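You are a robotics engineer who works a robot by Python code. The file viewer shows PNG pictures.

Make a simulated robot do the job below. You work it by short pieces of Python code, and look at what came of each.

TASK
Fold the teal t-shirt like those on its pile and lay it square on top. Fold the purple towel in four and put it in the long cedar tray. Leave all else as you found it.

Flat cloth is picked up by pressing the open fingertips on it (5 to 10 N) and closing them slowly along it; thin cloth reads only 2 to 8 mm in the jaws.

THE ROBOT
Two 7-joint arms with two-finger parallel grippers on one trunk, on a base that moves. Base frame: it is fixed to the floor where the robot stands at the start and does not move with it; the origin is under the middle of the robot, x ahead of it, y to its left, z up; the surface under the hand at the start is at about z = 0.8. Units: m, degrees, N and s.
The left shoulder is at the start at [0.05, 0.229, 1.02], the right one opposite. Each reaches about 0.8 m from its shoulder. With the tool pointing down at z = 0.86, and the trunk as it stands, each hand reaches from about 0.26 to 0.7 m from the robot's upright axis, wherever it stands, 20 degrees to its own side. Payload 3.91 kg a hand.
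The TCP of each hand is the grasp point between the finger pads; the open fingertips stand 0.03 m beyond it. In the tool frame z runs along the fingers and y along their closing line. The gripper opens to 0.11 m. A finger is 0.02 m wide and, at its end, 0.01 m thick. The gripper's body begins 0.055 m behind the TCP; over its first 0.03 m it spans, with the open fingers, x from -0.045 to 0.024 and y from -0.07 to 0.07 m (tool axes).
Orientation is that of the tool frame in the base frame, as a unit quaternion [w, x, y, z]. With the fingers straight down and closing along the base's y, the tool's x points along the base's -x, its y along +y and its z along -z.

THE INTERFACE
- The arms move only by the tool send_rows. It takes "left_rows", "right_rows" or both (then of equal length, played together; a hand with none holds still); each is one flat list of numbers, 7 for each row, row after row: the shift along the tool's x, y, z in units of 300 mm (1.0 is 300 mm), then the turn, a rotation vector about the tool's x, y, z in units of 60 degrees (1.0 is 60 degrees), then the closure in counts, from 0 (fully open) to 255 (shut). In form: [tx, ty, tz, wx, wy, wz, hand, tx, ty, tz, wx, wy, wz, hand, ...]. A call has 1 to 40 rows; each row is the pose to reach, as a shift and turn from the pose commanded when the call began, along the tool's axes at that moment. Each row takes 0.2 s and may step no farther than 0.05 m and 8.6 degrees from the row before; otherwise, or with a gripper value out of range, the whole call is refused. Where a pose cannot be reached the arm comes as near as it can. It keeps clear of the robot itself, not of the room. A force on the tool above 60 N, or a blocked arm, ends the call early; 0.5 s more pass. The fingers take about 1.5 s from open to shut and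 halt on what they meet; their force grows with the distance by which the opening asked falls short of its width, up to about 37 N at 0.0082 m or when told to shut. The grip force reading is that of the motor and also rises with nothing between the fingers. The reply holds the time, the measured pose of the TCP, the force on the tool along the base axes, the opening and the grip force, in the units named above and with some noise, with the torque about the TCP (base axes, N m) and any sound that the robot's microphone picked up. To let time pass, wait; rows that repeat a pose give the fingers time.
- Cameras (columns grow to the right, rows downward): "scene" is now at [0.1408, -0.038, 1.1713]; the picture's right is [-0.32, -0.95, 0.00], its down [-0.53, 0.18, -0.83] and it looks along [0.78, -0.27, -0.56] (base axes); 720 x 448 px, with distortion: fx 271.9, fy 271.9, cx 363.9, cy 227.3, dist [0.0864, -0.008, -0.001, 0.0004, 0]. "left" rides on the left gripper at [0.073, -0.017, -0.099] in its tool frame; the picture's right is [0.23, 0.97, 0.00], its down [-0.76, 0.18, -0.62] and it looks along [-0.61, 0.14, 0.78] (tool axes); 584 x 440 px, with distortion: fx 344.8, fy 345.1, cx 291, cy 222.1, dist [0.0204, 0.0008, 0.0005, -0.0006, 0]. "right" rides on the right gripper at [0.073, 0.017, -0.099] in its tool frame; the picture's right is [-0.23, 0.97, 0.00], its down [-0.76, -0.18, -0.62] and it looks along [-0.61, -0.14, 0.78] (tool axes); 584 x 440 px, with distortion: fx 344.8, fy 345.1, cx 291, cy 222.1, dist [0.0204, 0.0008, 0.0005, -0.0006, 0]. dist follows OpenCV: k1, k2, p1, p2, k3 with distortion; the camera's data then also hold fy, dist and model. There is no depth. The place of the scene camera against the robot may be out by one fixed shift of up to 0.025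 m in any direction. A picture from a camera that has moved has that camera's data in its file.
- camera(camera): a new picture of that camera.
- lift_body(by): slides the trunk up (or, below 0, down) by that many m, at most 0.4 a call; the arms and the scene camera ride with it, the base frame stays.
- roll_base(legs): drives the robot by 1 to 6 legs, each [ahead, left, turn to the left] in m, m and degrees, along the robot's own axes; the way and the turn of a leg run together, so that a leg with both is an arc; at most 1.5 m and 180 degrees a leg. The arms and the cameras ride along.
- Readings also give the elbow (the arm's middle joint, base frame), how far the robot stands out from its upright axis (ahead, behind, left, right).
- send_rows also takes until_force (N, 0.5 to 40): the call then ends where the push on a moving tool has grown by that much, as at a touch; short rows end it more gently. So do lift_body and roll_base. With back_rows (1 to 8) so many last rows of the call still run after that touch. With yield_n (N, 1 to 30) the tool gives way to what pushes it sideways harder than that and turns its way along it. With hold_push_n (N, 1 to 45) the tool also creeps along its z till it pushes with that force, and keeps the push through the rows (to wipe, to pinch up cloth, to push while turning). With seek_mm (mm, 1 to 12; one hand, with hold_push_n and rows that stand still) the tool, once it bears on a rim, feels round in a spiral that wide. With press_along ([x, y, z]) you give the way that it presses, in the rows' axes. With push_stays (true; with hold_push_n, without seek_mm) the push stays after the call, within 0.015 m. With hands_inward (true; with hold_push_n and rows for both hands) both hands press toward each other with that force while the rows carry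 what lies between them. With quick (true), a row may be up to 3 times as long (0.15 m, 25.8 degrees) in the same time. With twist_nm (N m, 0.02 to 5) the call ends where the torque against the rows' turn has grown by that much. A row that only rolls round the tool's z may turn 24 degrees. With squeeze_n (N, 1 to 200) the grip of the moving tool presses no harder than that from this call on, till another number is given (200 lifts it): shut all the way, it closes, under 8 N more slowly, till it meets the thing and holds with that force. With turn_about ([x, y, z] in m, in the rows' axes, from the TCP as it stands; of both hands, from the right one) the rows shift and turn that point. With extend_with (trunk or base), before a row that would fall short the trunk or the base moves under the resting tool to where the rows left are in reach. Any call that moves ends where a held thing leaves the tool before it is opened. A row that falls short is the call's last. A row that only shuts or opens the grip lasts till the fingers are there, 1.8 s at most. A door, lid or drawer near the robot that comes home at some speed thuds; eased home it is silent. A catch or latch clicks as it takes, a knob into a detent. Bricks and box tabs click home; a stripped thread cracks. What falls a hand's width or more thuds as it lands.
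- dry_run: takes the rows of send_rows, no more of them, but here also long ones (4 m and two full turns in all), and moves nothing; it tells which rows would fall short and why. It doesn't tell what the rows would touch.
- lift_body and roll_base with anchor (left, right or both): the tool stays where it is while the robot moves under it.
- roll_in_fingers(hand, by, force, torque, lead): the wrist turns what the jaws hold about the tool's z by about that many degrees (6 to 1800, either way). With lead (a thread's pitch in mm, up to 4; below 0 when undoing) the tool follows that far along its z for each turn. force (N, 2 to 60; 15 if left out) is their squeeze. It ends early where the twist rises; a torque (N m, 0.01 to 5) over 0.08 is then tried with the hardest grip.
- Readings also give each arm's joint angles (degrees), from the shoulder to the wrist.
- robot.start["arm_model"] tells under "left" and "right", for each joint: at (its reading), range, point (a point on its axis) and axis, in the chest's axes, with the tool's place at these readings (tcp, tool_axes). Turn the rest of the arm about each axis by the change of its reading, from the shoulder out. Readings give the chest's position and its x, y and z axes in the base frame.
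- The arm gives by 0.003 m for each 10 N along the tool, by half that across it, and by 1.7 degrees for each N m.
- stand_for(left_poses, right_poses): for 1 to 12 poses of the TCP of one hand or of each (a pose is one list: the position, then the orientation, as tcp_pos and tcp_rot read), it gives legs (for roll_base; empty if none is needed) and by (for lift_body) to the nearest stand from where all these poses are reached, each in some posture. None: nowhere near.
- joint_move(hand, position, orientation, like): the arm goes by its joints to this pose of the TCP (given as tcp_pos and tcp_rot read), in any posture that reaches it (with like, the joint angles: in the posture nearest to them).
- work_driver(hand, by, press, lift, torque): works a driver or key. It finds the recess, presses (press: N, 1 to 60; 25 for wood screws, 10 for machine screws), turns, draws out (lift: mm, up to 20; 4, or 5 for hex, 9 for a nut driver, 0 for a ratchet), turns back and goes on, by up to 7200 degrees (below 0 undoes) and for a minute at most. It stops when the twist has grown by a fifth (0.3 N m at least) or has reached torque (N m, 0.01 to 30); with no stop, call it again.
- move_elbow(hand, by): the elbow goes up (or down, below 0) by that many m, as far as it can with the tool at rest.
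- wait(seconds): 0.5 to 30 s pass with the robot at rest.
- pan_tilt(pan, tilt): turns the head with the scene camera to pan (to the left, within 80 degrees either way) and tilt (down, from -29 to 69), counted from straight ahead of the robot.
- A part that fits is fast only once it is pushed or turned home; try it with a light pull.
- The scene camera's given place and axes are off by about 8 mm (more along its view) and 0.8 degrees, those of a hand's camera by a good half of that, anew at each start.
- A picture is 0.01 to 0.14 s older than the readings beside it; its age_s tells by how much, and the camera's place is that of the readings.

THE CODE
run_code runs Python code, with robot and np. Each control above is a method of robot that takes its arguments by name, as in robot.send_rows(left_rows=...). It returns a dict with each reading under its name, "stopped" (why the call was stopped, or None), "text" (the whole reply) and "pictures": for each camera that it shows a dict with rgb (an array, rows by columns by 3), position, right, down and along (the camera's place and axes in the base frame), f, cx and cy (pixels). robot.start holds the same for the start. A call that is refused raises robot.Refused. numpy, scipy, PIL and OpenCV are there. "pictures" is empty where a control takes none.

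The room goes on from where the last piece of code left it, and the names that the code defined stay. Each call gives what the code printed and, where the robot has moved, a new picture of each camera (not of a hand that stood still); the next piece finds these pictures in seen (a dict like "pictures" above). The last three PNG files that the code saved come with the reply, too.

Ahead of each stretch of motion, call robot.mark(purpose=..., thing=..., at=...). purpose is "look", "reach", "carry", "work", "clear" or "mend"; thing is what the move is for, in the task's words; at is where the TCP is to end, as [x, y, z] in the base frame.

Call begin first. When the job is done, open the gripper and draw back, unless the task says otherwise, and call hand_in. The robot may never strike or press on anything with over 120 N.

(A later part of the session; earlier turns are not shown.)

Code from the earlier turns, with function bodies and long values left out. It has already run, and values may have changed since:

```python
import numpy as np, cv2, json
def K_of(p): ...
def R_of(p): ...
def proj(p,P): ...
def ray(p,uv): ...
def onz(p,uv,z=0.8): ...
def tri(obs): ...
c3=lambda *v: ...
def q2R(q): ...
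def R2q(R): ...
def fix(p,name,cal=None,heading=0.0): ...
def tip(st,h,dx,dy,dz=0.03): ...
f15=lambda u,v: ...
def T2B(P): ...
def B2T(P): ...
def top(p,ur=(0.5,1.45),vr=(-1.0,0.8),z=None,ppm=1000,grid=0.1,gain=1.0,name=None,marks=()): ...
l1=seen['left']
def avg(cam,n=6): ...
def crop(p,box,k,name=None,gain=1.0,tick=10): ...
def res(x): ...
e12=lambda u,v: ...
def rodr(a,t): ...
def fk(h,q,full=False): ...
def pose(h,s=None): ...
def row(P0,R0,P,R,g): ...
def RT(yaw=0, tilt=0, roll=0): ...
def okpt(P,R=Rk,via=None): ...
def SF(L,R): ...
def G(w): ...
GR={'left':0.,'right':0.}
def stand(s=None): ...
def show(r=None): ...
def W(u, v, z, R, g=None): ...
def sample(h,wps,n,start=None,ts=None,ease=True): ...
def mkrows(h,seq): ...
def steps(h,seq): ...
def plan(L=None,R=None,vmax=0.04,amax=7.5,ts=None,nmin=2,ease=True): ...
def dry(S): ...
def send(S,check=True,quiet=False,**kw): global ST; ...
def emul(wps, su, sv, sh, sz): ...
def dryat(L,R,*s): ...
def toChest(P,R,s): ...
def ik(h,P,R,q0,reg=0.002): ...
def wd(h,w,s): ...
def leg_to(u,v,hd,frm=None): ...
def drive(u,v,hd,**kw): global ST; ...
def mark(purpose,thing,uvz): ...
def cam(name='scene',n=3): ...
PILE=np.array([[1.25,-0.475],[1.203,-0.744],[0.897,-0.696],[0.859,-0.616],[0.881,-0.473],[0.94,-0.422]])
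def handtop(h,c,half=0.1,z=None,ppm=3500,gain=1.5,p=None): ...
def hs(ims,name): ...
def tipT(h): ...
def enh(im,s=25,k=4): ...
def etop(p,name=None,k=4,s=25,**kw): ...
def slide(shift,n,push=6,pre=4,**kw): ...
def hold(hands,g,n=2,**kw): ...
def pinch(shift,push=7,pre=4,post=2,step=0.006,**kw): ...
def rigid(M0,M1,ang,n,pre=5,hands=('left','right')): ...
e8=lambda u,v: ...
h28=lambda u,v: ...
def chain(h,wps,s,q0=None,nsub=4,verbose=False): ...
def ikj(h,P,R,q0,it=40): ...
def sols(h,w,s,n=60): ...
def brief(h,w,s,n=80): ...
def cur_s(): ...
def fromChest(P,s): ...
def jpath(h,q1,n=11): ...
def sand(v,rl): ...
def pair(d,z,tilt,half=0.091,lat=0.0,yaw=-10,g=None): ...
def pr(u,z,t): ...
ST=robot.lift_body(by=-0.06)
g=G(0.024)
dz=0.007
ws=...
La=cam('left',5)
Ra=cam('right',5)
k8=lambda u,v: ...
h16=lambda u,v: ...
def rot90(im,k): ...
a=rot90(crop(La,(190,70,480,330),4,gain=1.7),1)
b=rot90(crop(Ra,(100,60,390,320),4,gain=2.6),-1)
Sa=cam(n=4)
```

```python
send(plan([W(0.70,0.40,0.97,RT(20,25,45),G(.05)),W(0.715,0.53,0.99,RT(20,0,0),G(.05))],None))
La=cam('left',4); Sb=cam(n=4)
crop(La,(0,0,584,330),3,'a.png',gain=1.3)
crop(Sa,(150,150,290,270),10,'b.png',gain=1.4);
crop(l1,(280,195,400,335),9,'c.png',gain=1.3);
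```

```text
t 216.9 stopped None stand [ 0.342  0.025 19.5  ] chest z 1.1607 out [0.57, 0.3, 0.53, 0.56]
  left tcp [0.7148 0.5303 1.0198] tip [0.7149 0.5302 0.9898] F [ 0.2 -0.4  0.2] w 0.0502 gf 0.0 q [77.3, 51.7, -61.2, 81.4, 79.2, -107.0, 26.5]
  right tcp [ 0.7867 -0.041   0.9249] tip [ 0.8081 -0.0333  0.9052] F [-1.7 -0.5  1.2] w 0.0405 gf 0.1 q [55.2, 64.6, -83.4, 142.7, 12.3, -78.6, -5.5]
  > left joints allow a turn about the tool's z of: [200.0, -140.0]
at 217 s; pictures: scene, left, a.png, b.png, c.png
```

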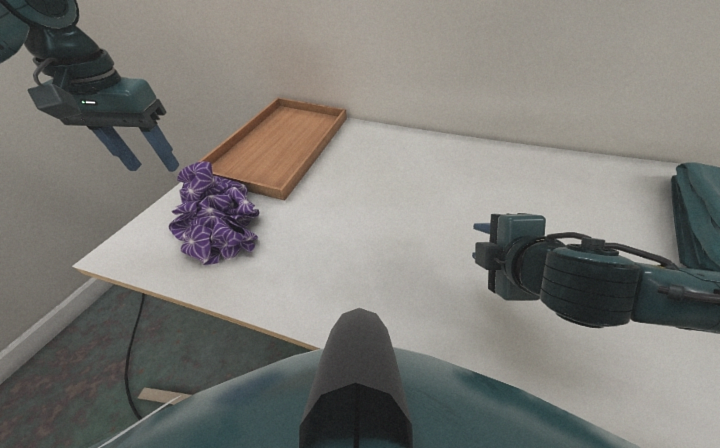

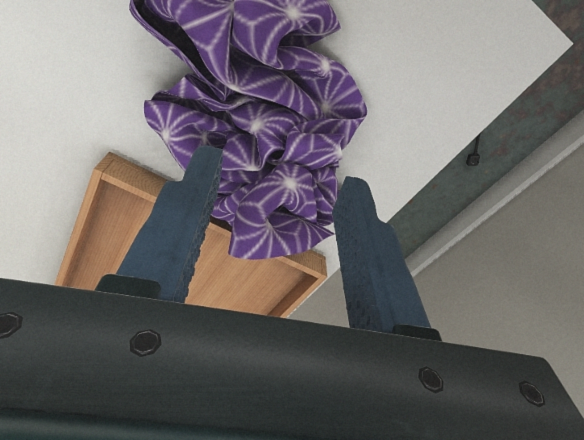

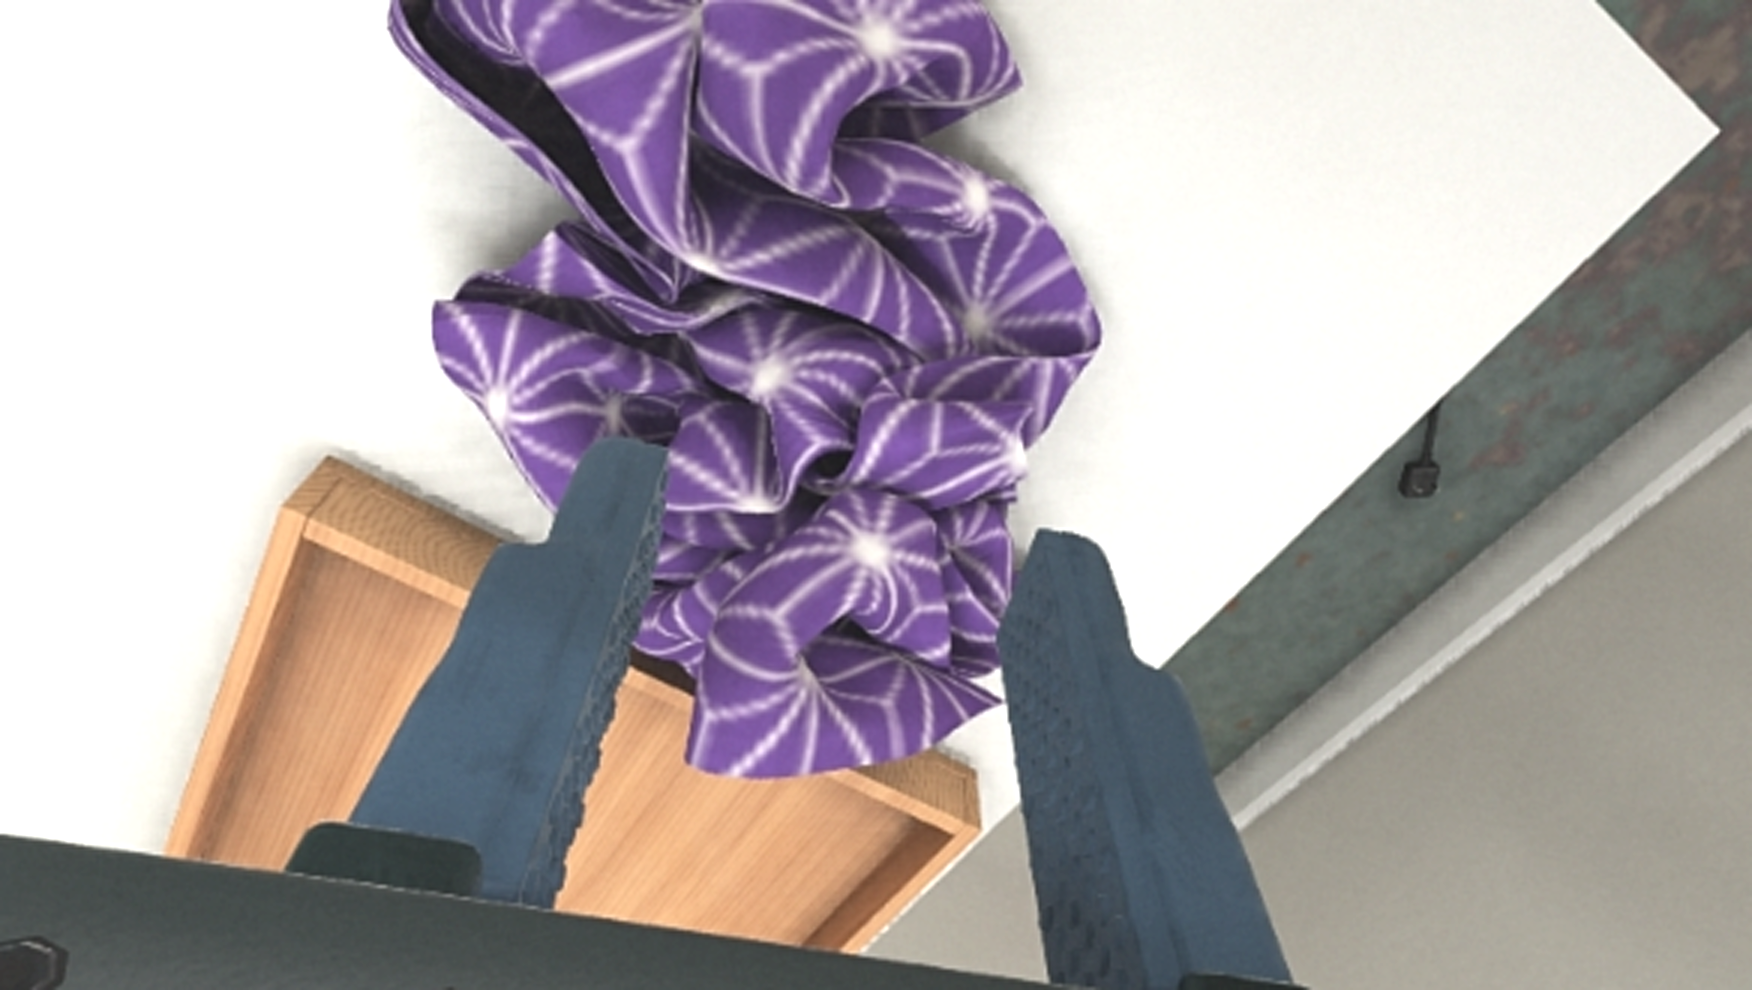

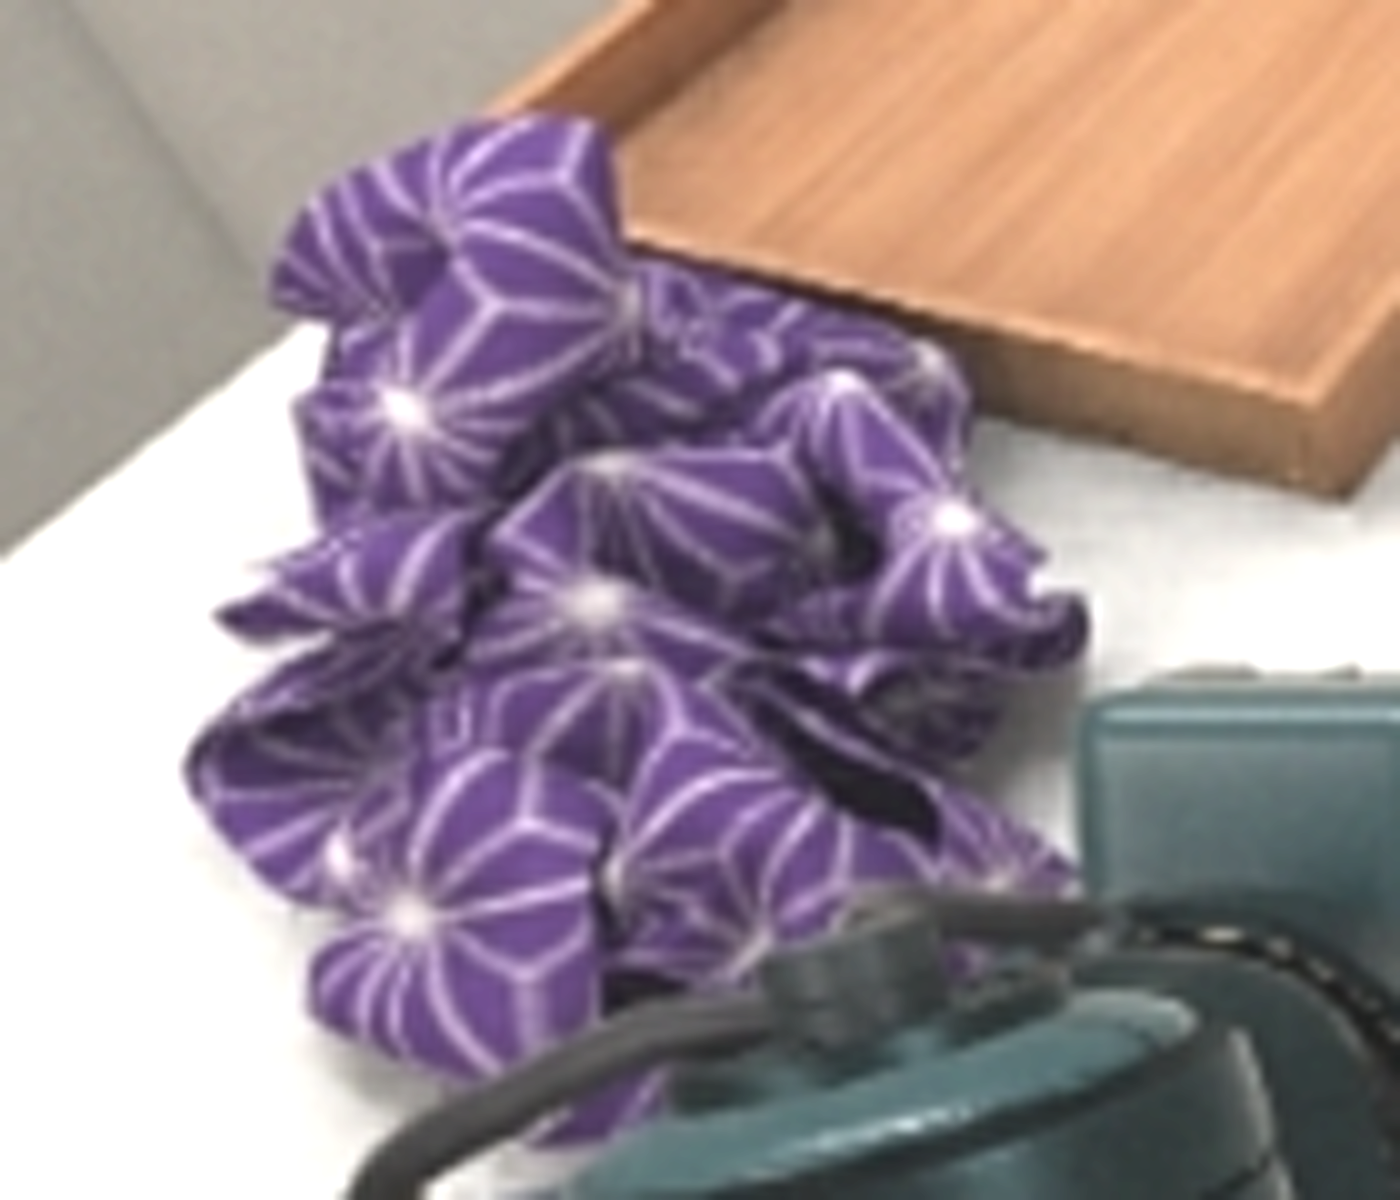

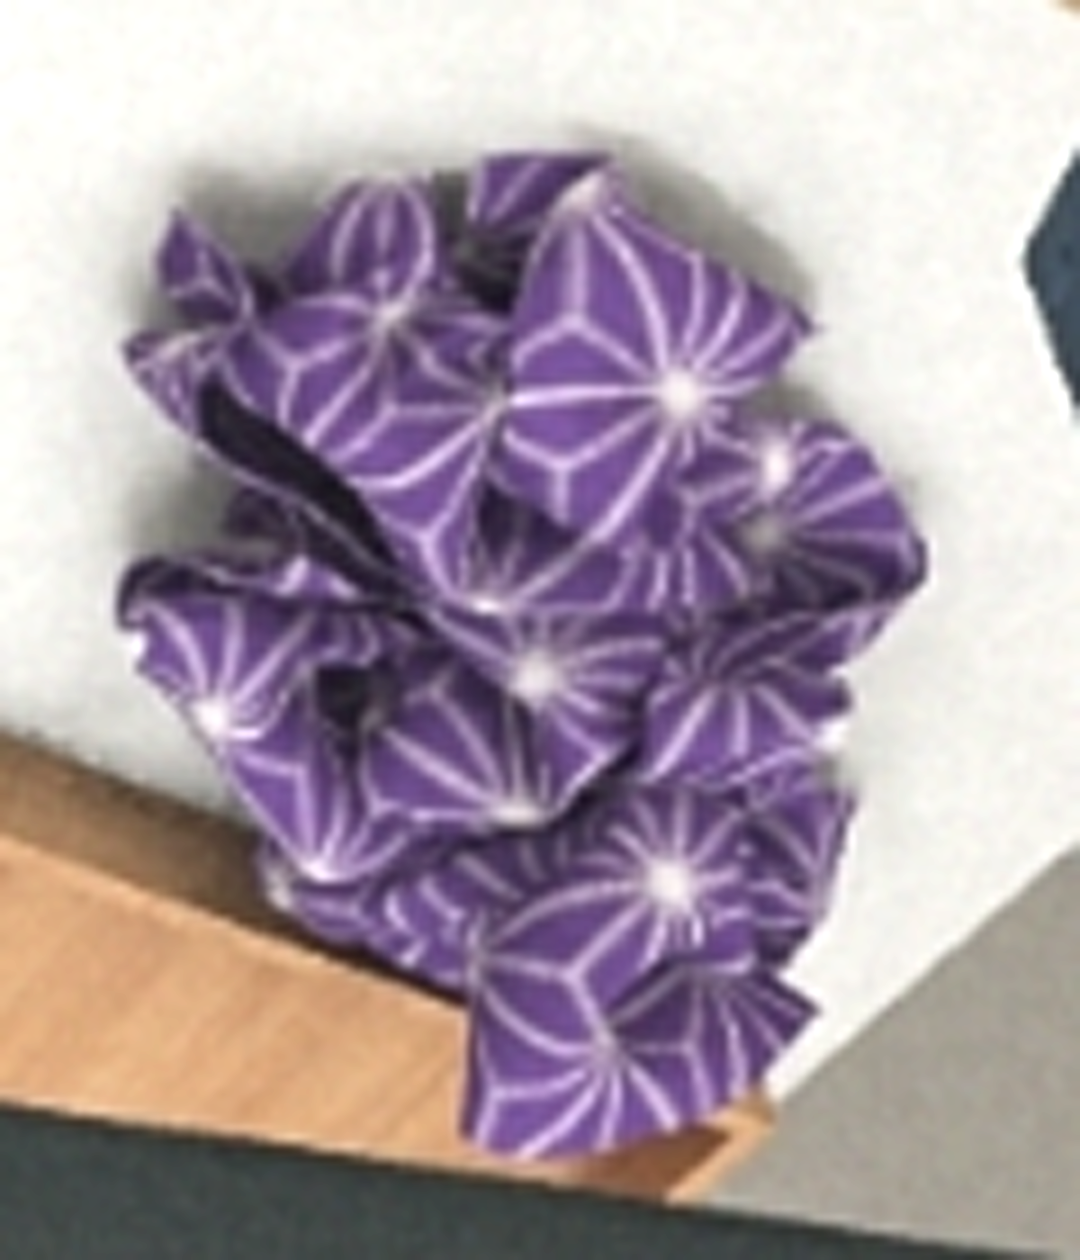

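```python
L1=fix(l1,'left')
ca=lambda u,v,k,x0,y0:(np.array([u,v])+.5)/k-.5+[x0,y0]
def t3(h,s,l):
    o=[]
    if h: o.append((La,ca(*h,3,0,0)))
    if s: o.append((Sa,ca(*s,10,150,150)))
    if l: o.append((L1,ca(*l,9,280,195)))
    X,e=tri(o); return B2T(X).round(3),e
for nm,a in [('T',((1003,703),(272,295),(818,1010))),('A',((690,765),(595,120),(465,1140))),('node',((805,680),(440,222),(608,1050))),('star',((870,550),(402,412),(668,882))),('mid edge',((850,768),(400,155),(640,1135))),('star2',((768,378),(597,603),(538,678))),('star3',((877,38),(412,917),(678,392))),('tip nl',((1021,82),(310,985),(815,325))),('star4',((497,405),(953,520),(213,718)))]:
    print(nm,*t3(*a))
crop(Sb,(160,150,280,275),10,'a.png',gain=1.4);
```

```text
T [0.8   0.636 0.87 ] [0.0013, 0.0006, 0.0018]
A [0.835 0.553 0.915] [0.001, 0.0011, 0.0021]
node [0.798 0.566 0.91 ] [0.0012, 0.0008, 0.0013]
star [0.77  0.569 0.88 ] [0.0009, 0.0017, 0.002]
mid edge [0.817 0.591 0.91 ] [0.0018, 0.0018, 0.0033]
star2 [0.758 0.528 0.847] [0.0004, 0.0013, 0.0014]
star3 [0.677 0.51  0.839] [0.0006, 0.0016, 0.0018]
tip nl [0.669 0.549 0.805] [0.0016, 0.0017, 0.0027]
star4 [0.804 0.47  0.848] [0.0004, 0.0012, 0.0014]
at 217 s; pictures: a.png
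```

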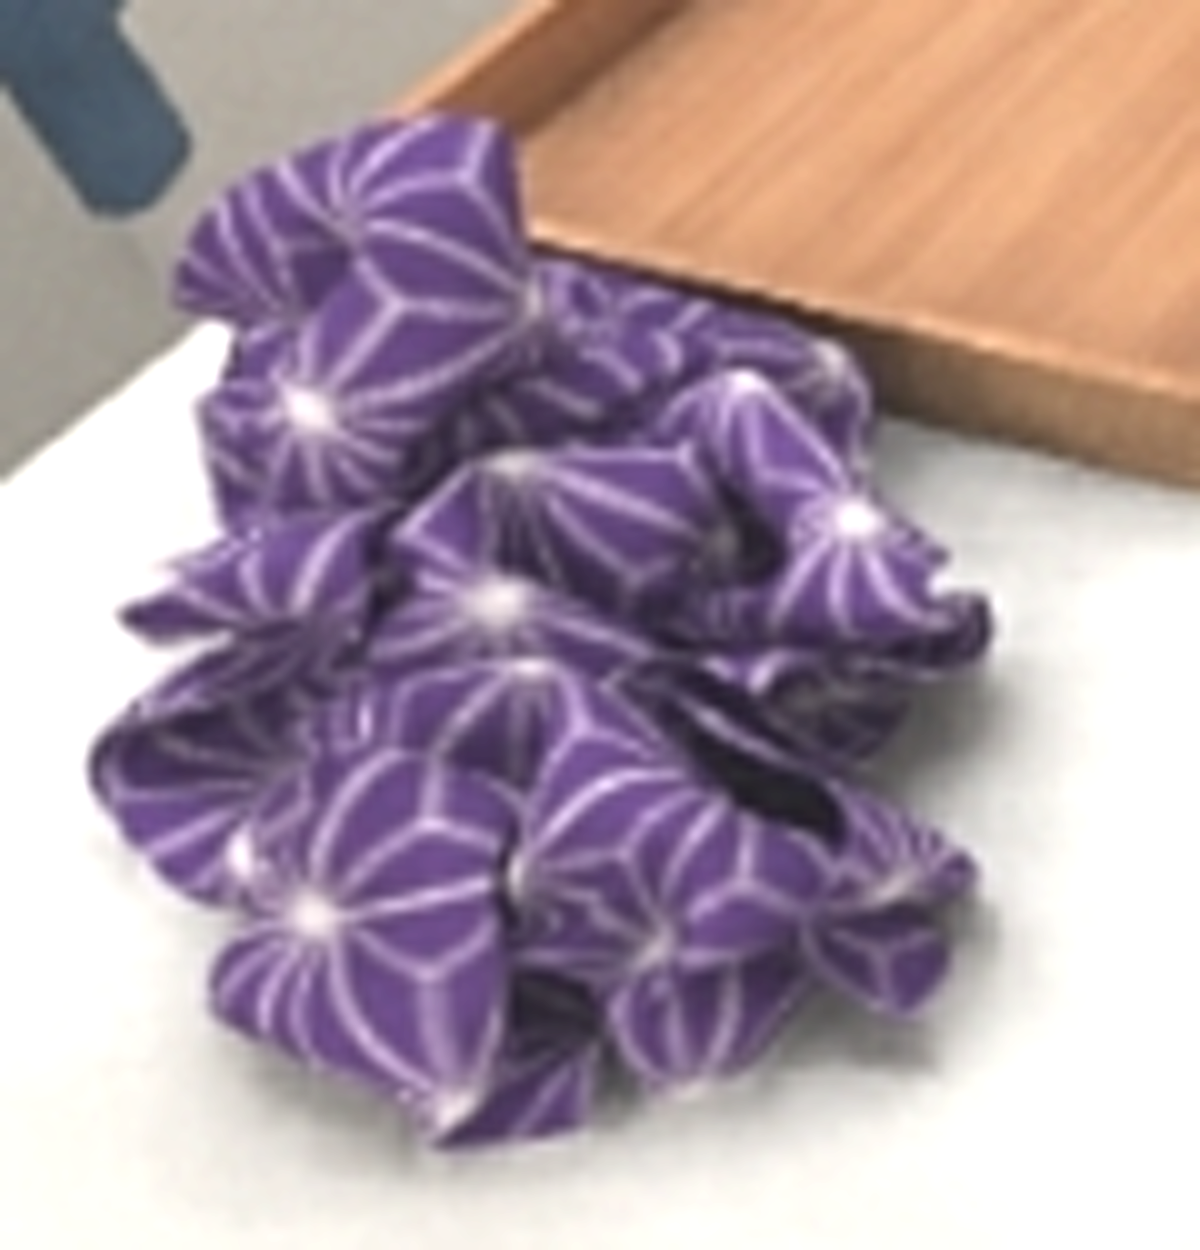

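```python
import inspect
Sa=cam('scene',3); La=cam('left',3)
from PIL import Image
Image.fromarray(Sa['rgb'].astype(np.uint8)).resize((1440,896),Image.LANCZOS).save('s.png')
Image.fromarray(La['rgb'].astype(np.uint8)).resize((1168,880),Image.LANCZOS).save('l.png')
show()
```

```text
t 216.9 stopped None stand [ 0.342  0.025 19.5  ] chest z 1.1607 out [0.57, 0.3, 0.53, 0.56]
  left tcp [0.7148 0.5303 1.0198] tip [0.7149 0.5302 0.9898] F [ 0.2 -0.4  0.2] w 0.0502 gf 0.0 q [77.3, 51.7, -61.2, 81.4, 79.2, -107.0, 26.5]
  right tcp [ 0.7867 -0.041   0.9249] tip [ 0.8081 -0.0333  0.9052] F [-1.7 -0.5  1.2] w 0.0405 gf 0.1 q [55.2, 64.6, -83.4, 142.7, 12.3, -78.6, -5.5]
  > left joints allow a turn about the tool's z of: [200.0, -140.0]
at 217 s; pictures: s.png, l.png
```

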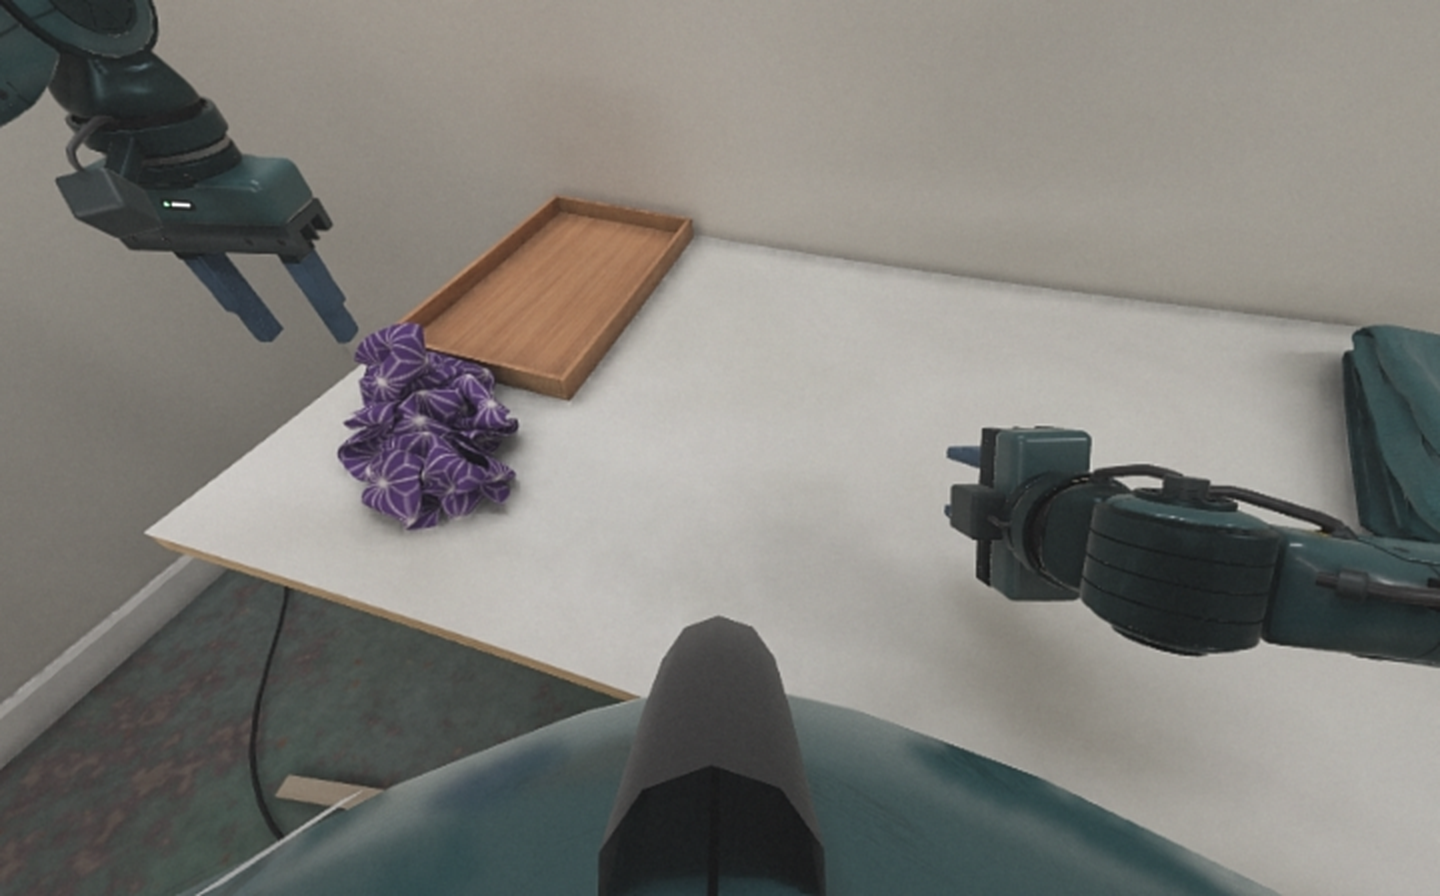

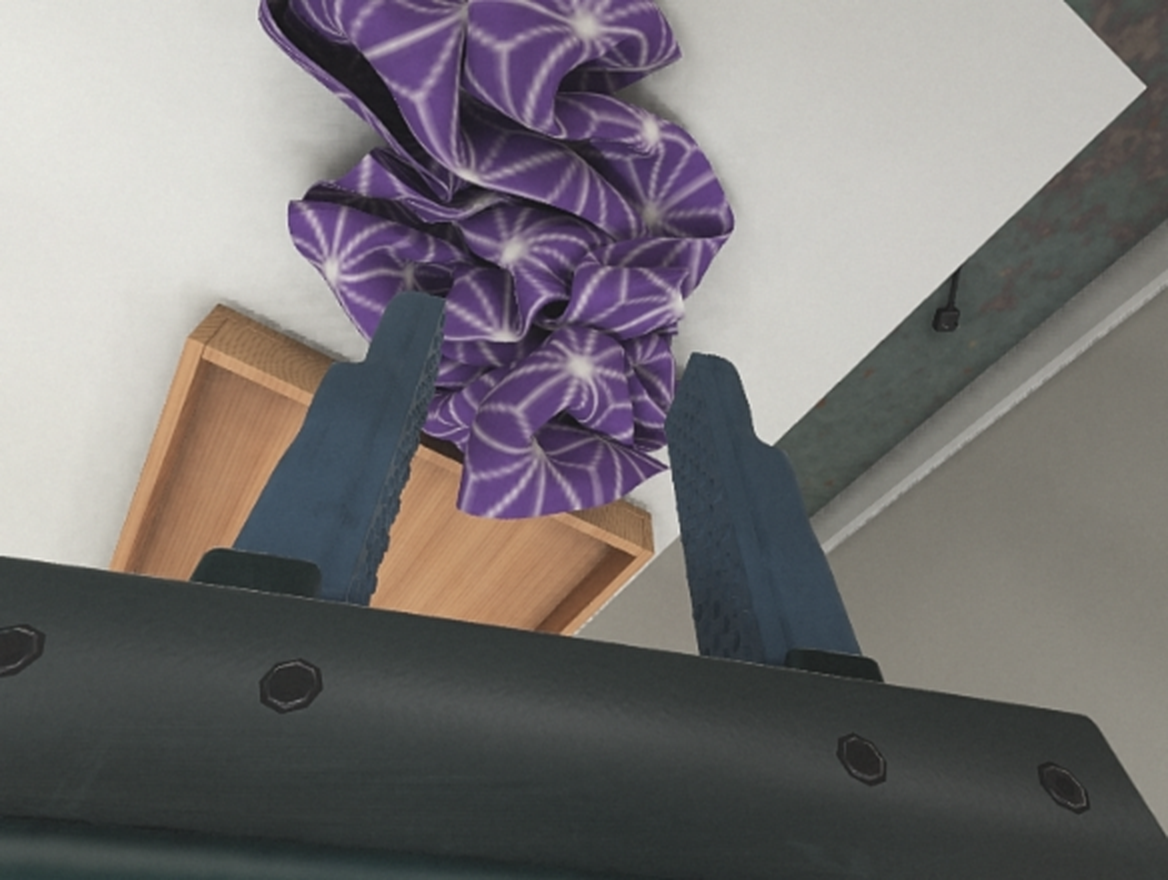

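```python
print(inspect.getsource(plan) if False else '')
La=cam('left',6); Sa=cam('scene',6)
crop(La,(200,140,360,280),7,'a.png',gain=1.3)
crop(Sa,(160,150,270,270),8,'b.png',gain=1.4)
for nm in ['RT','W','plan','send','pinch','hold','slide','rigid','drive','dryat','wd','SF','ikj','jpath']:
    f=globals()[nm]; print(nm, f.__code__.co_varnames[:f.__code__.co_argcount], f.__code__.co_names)
```

```text
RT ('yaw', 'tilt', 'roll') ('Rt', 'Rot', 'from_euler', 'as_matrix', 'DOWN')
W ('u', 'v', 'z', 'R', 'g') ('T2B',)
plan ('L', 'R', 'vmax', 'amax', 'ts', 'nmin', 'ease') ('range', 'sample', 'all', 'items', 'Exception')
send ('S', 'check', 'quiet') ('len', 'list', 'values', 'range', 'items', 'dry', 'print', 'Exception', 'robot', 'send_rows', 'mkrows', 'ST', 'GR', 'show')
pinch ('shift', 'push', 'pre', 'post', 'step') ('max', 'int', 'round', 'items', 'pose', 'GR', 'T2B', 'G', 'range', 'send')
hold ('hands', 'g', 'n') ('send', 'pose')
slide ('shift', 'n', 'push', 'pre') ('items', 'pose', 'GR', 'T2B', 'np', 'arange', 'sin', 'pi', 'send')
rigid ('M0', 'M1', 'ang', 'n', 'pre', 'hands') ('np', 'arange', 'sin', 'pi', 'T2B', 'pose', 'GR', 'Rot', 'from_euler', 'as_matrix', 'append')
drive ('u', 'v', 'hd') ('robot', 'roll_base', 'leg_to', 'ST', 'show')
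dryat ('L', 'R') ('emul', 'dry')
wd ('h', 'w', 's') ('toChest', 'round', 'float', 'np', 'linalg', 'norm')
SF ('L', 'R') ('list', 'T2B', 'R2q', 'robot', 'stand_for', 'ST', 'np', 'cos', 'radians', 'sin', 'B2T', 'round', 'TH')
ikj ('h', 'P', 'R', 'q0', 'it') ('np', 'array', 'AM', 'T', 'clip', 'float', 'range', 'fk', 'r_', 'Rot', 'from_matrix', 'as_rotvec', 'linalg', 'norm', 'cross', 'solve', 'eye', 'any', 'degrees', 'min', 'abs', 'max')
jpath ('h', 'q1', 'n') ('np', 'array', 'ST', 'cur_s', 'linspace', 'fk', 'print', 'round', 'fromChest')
at 217 s; pictures: a.png, b.png
```

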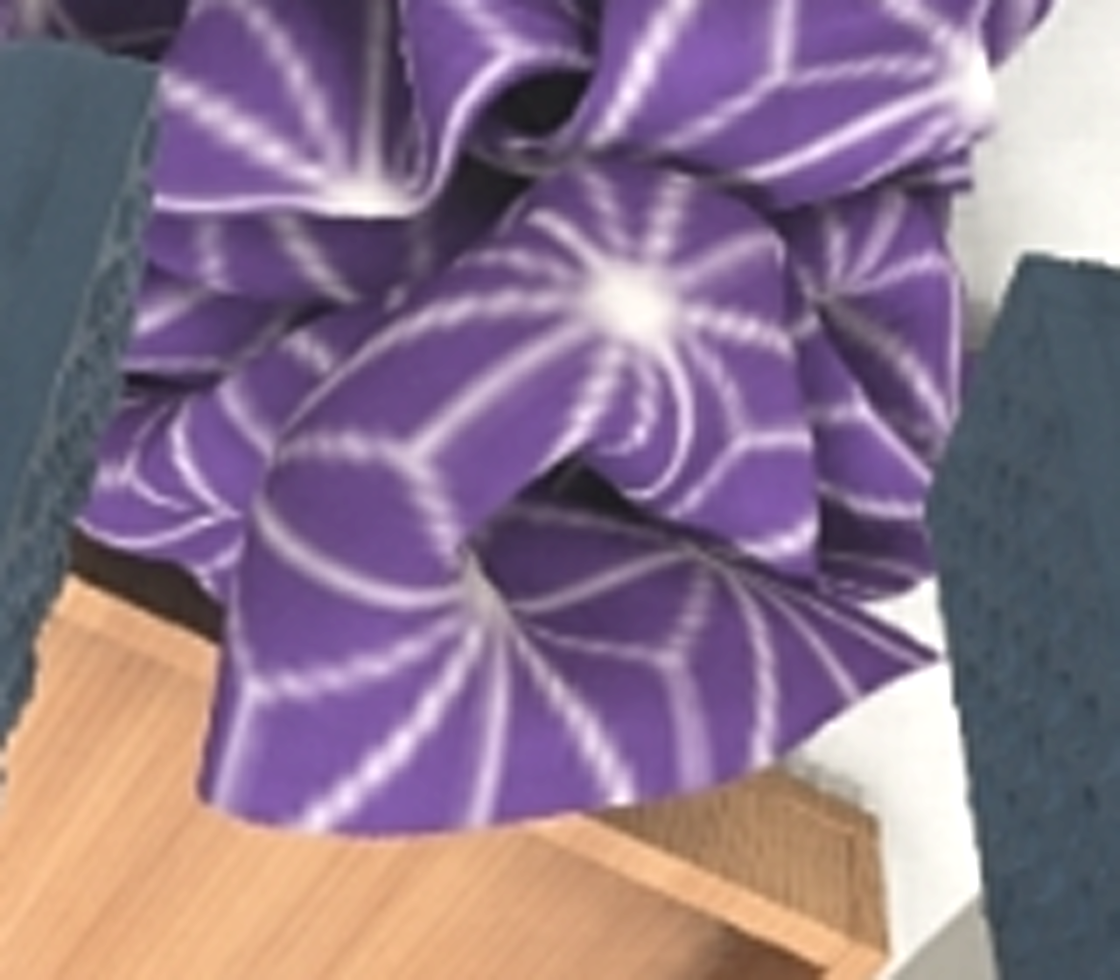

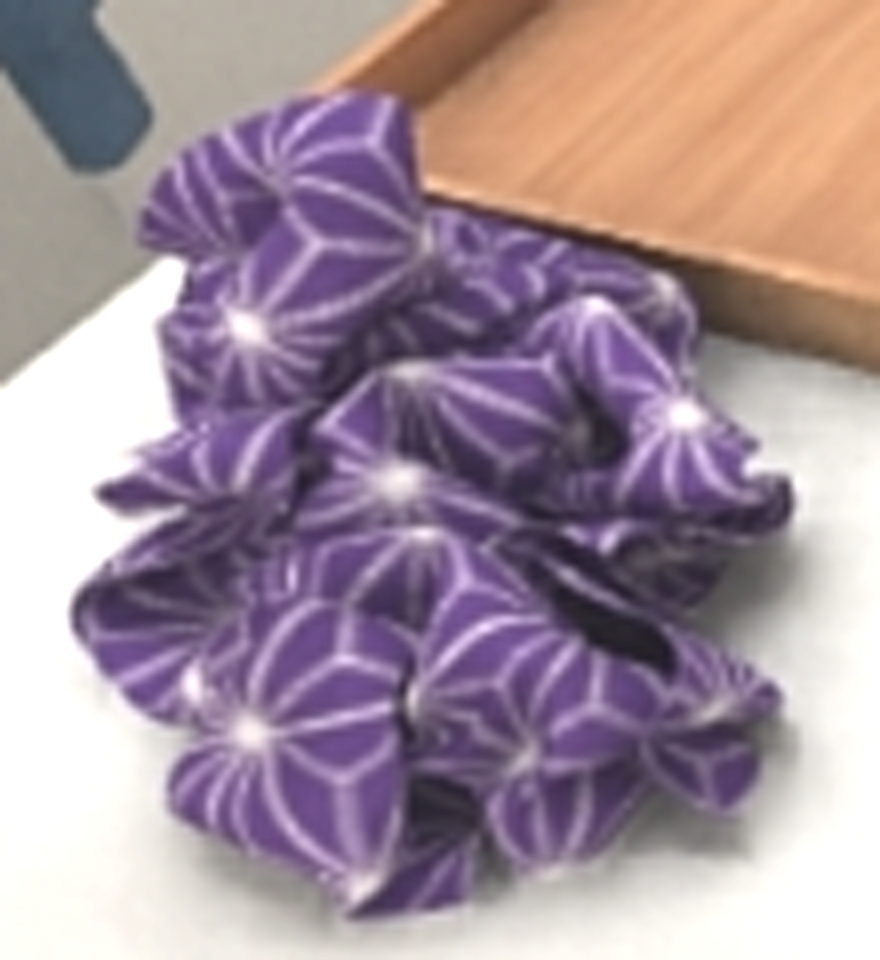

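```python
crop(La,(120,0,380,140),5,'a.png',gain=1.3)
crop(Sa,(165,215,265,270),12,'b.png',gain=1.6)
Image.fromarray(L1['rgb'].astype(np.uint8)).resize((1168,880),Image.LANCZOS).save('l.png')
Ra=cam('right',4)
Image.fromarray(Ra['rgb'].astype(np.uint8)).resize((1168,880),Image.LANCZOS).save('r.png')
```

```text
at 217 s; pictures: b.png, l.png, r.png
```

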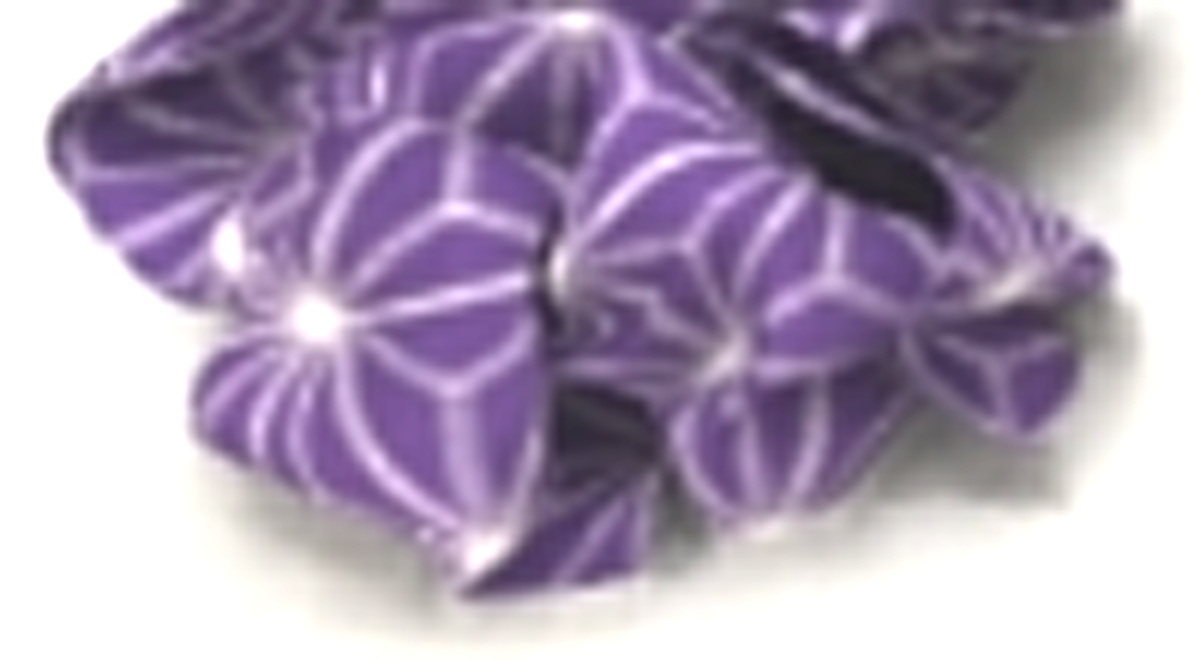

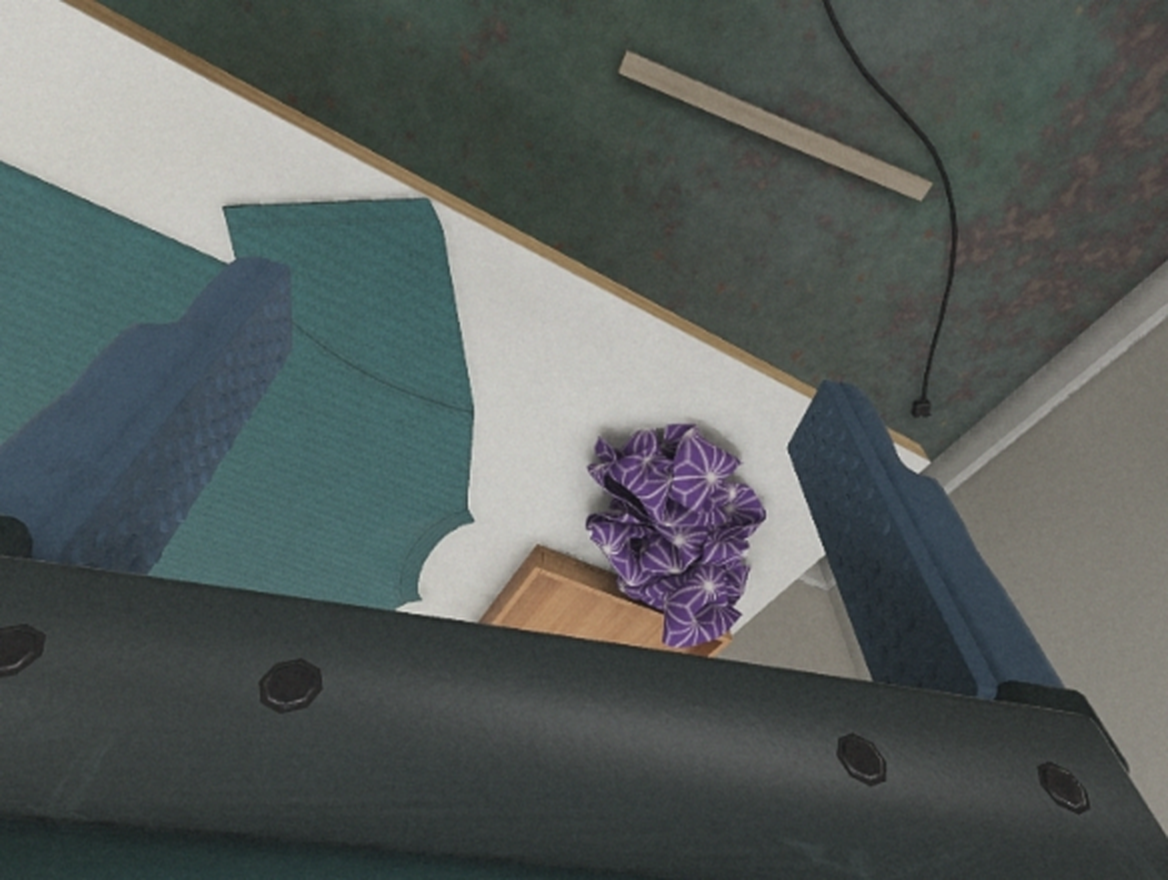

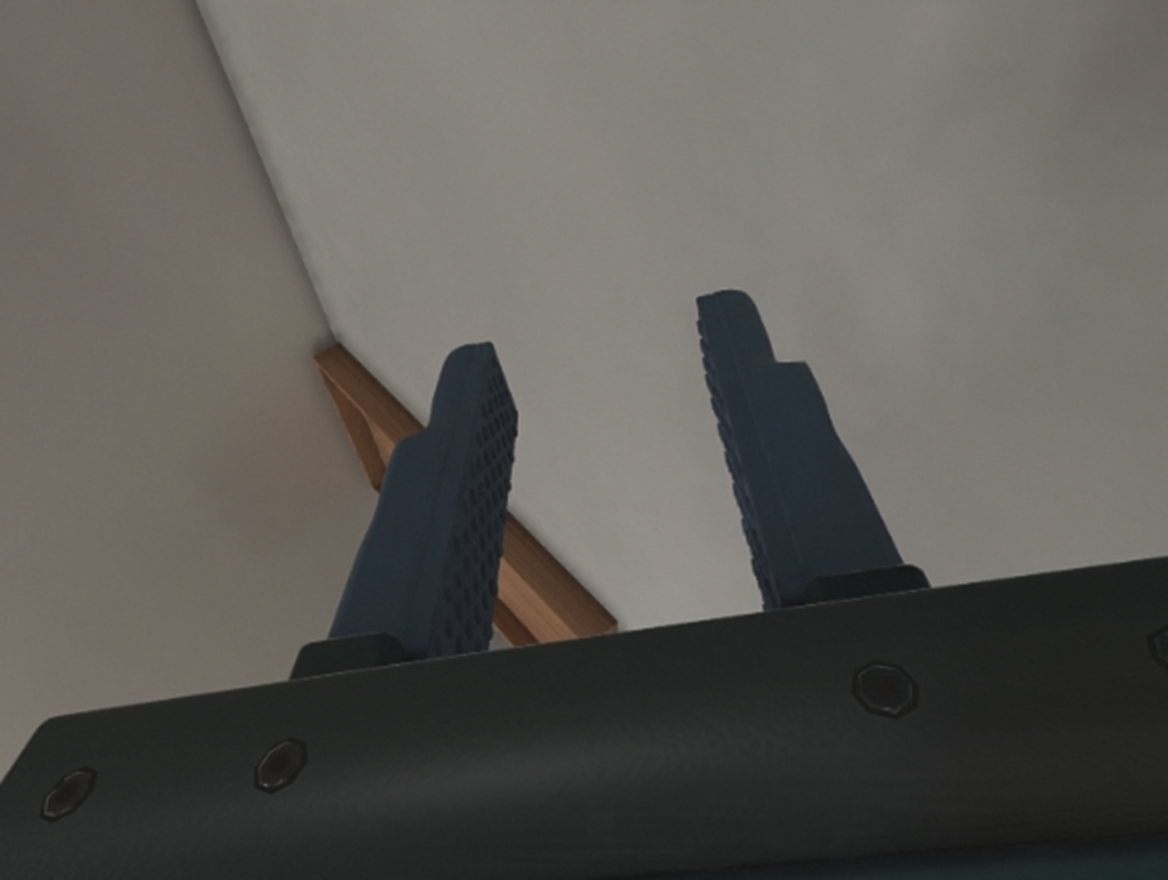

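```python
crop(L1,(285,200,390,330),8,'a.png',gain=1.4)
crop(La,(120,0,380,140),5,'b.png',gain=1.3)
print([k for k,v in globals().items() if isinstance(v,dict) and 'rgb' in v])
```

```text
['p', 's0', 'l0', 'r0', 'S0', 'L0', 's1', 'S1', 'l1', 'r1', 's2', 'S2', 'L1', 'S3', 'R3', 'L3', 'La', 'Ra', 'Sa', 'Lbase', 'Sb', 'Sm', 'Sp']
at 217 s; pictures: a.png, b.png
```

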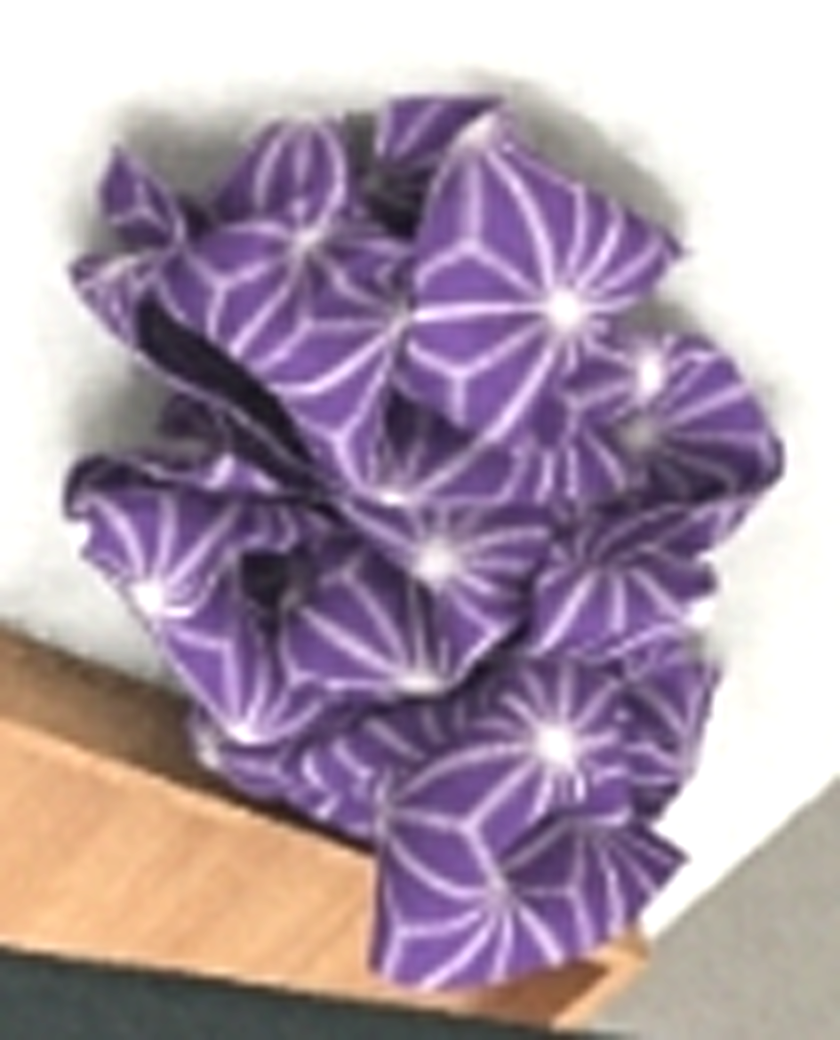

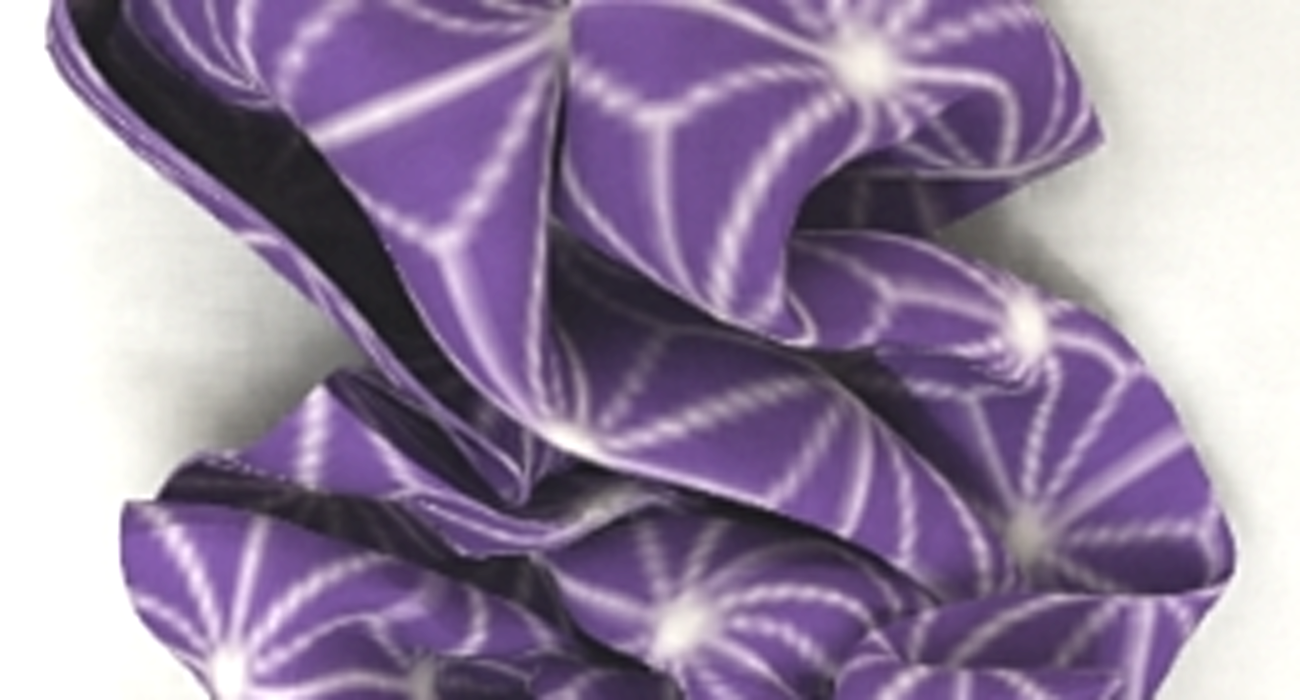

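```python
print(tri([(L1,(333.1,212.1)),(Sa,(219.0,263.2))]))
print(GR, G(0.075), G(0.05))
Rg=RT(22,15,0)
S=plan(L=[W(0.790,0.566,0.950,Rg,G(0.078)),W(0.815,0.575,0.884,Rg,G(0.078))],vmax=0.03)
print(type(S), {h:len(v) for h,v in S.items()})
print(S['left'][-1])
print(dry(S))
print(cur_s())
print(ST.keys())
```

```text
(array([0.7656, 0.2492, 0.8037]), [0.0023, 0.0023])
{'left': np.float64(139.0909090909091), 'right': np.float64(162.27272727272728)} 81.13636363636365 139.0909090909091
<class 'dict'> {'left': 8}
(array([0.93589849, 0.3223735 , 0.91297777]), array([[-9.61149874e-01, -9.93197497e-02,  2.57539332e-01],
       [-9.59355113e-02,  9.95055570e-01,  2.57058428e-02],
       [-2.58819045e-01, -1.73472348e-18, -9.65925826e-01]]), np.float64(74.18181818181817))
every row is in reach
(np.float64(0.3418505368997031), np.float64(0.025261441395627162), np.float64(19.5), 1.1607)
dict_keys(['stopped', 'text', 'clock', 'left_tcp_pos', 'left_tcp_rot', 'left_wrist_force', 'left_wrist_torque', 'left_width', 'left_grasp_force', 'left_joint angles', 'left_elbow', 'right_tcp_pos', 'right_tcp_rot', 'right_wrist_force', 'right_wrist_torque', 'right_width', 'right_grasp_force', 'right_joint angles', 'right_elbow', "left joints allow a turn about the tool's z of", 'trunk travel left (down, up)', 'robot x, y, heading', 'stands out', 'chest position', 'chest axes', 'head pan, tilt', 'pictures'])
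at 217 s; pictures: scene
```

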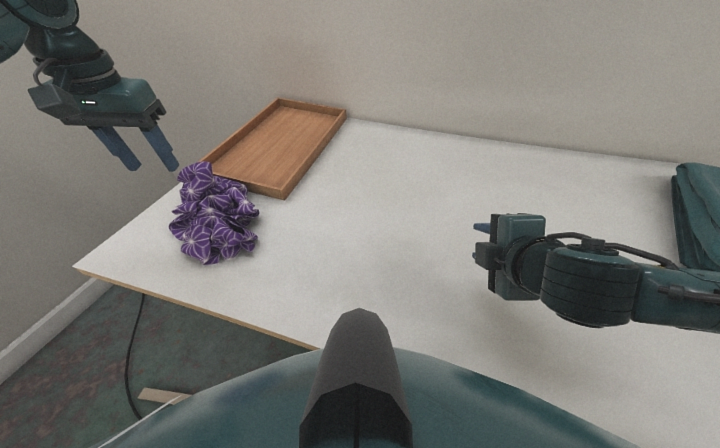

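```python
print(ST['trunk travel left (down, up)'])
mark('reach','purple towel',[0.815,0.575,0.914])
send(S)
La=cam('left',3); Sa=cam('scene',3)
crop(Sa,(130,110,290,270),6,'b.png',gain=1.3)
```

```text
[-0.381, 0.122]
t 218.8 stopped None stand [ 0.342  0.025 19.5  ] chest z 1.1607 out [0.65, 0.3, 0.49, 0.56]
  left tcp [0.8075 0.573  0.9127] tip [0.8147 0.576  0.8837] F [-0.1 -0.1  0.4] w 0.0785 gf 0.0 q [68.8, 41.9, -62.3, 62.5, 64.9, -80.0, 19.1]
  right tcp [ 0.7867 -0.041   0.9248] tip [ 0.8081 -0.0333  0.9051] F [-1.8 -0.6  1.1] w 0.0405 gf 0.2 q [55.2, 64.6, -83.4, 142.7, 12.3, -78.6, -5.5]
  > left joints allow a turn about the tool's z of: [190.0, -160.0]
at 219 s; pictures: scene, left, b.png
```

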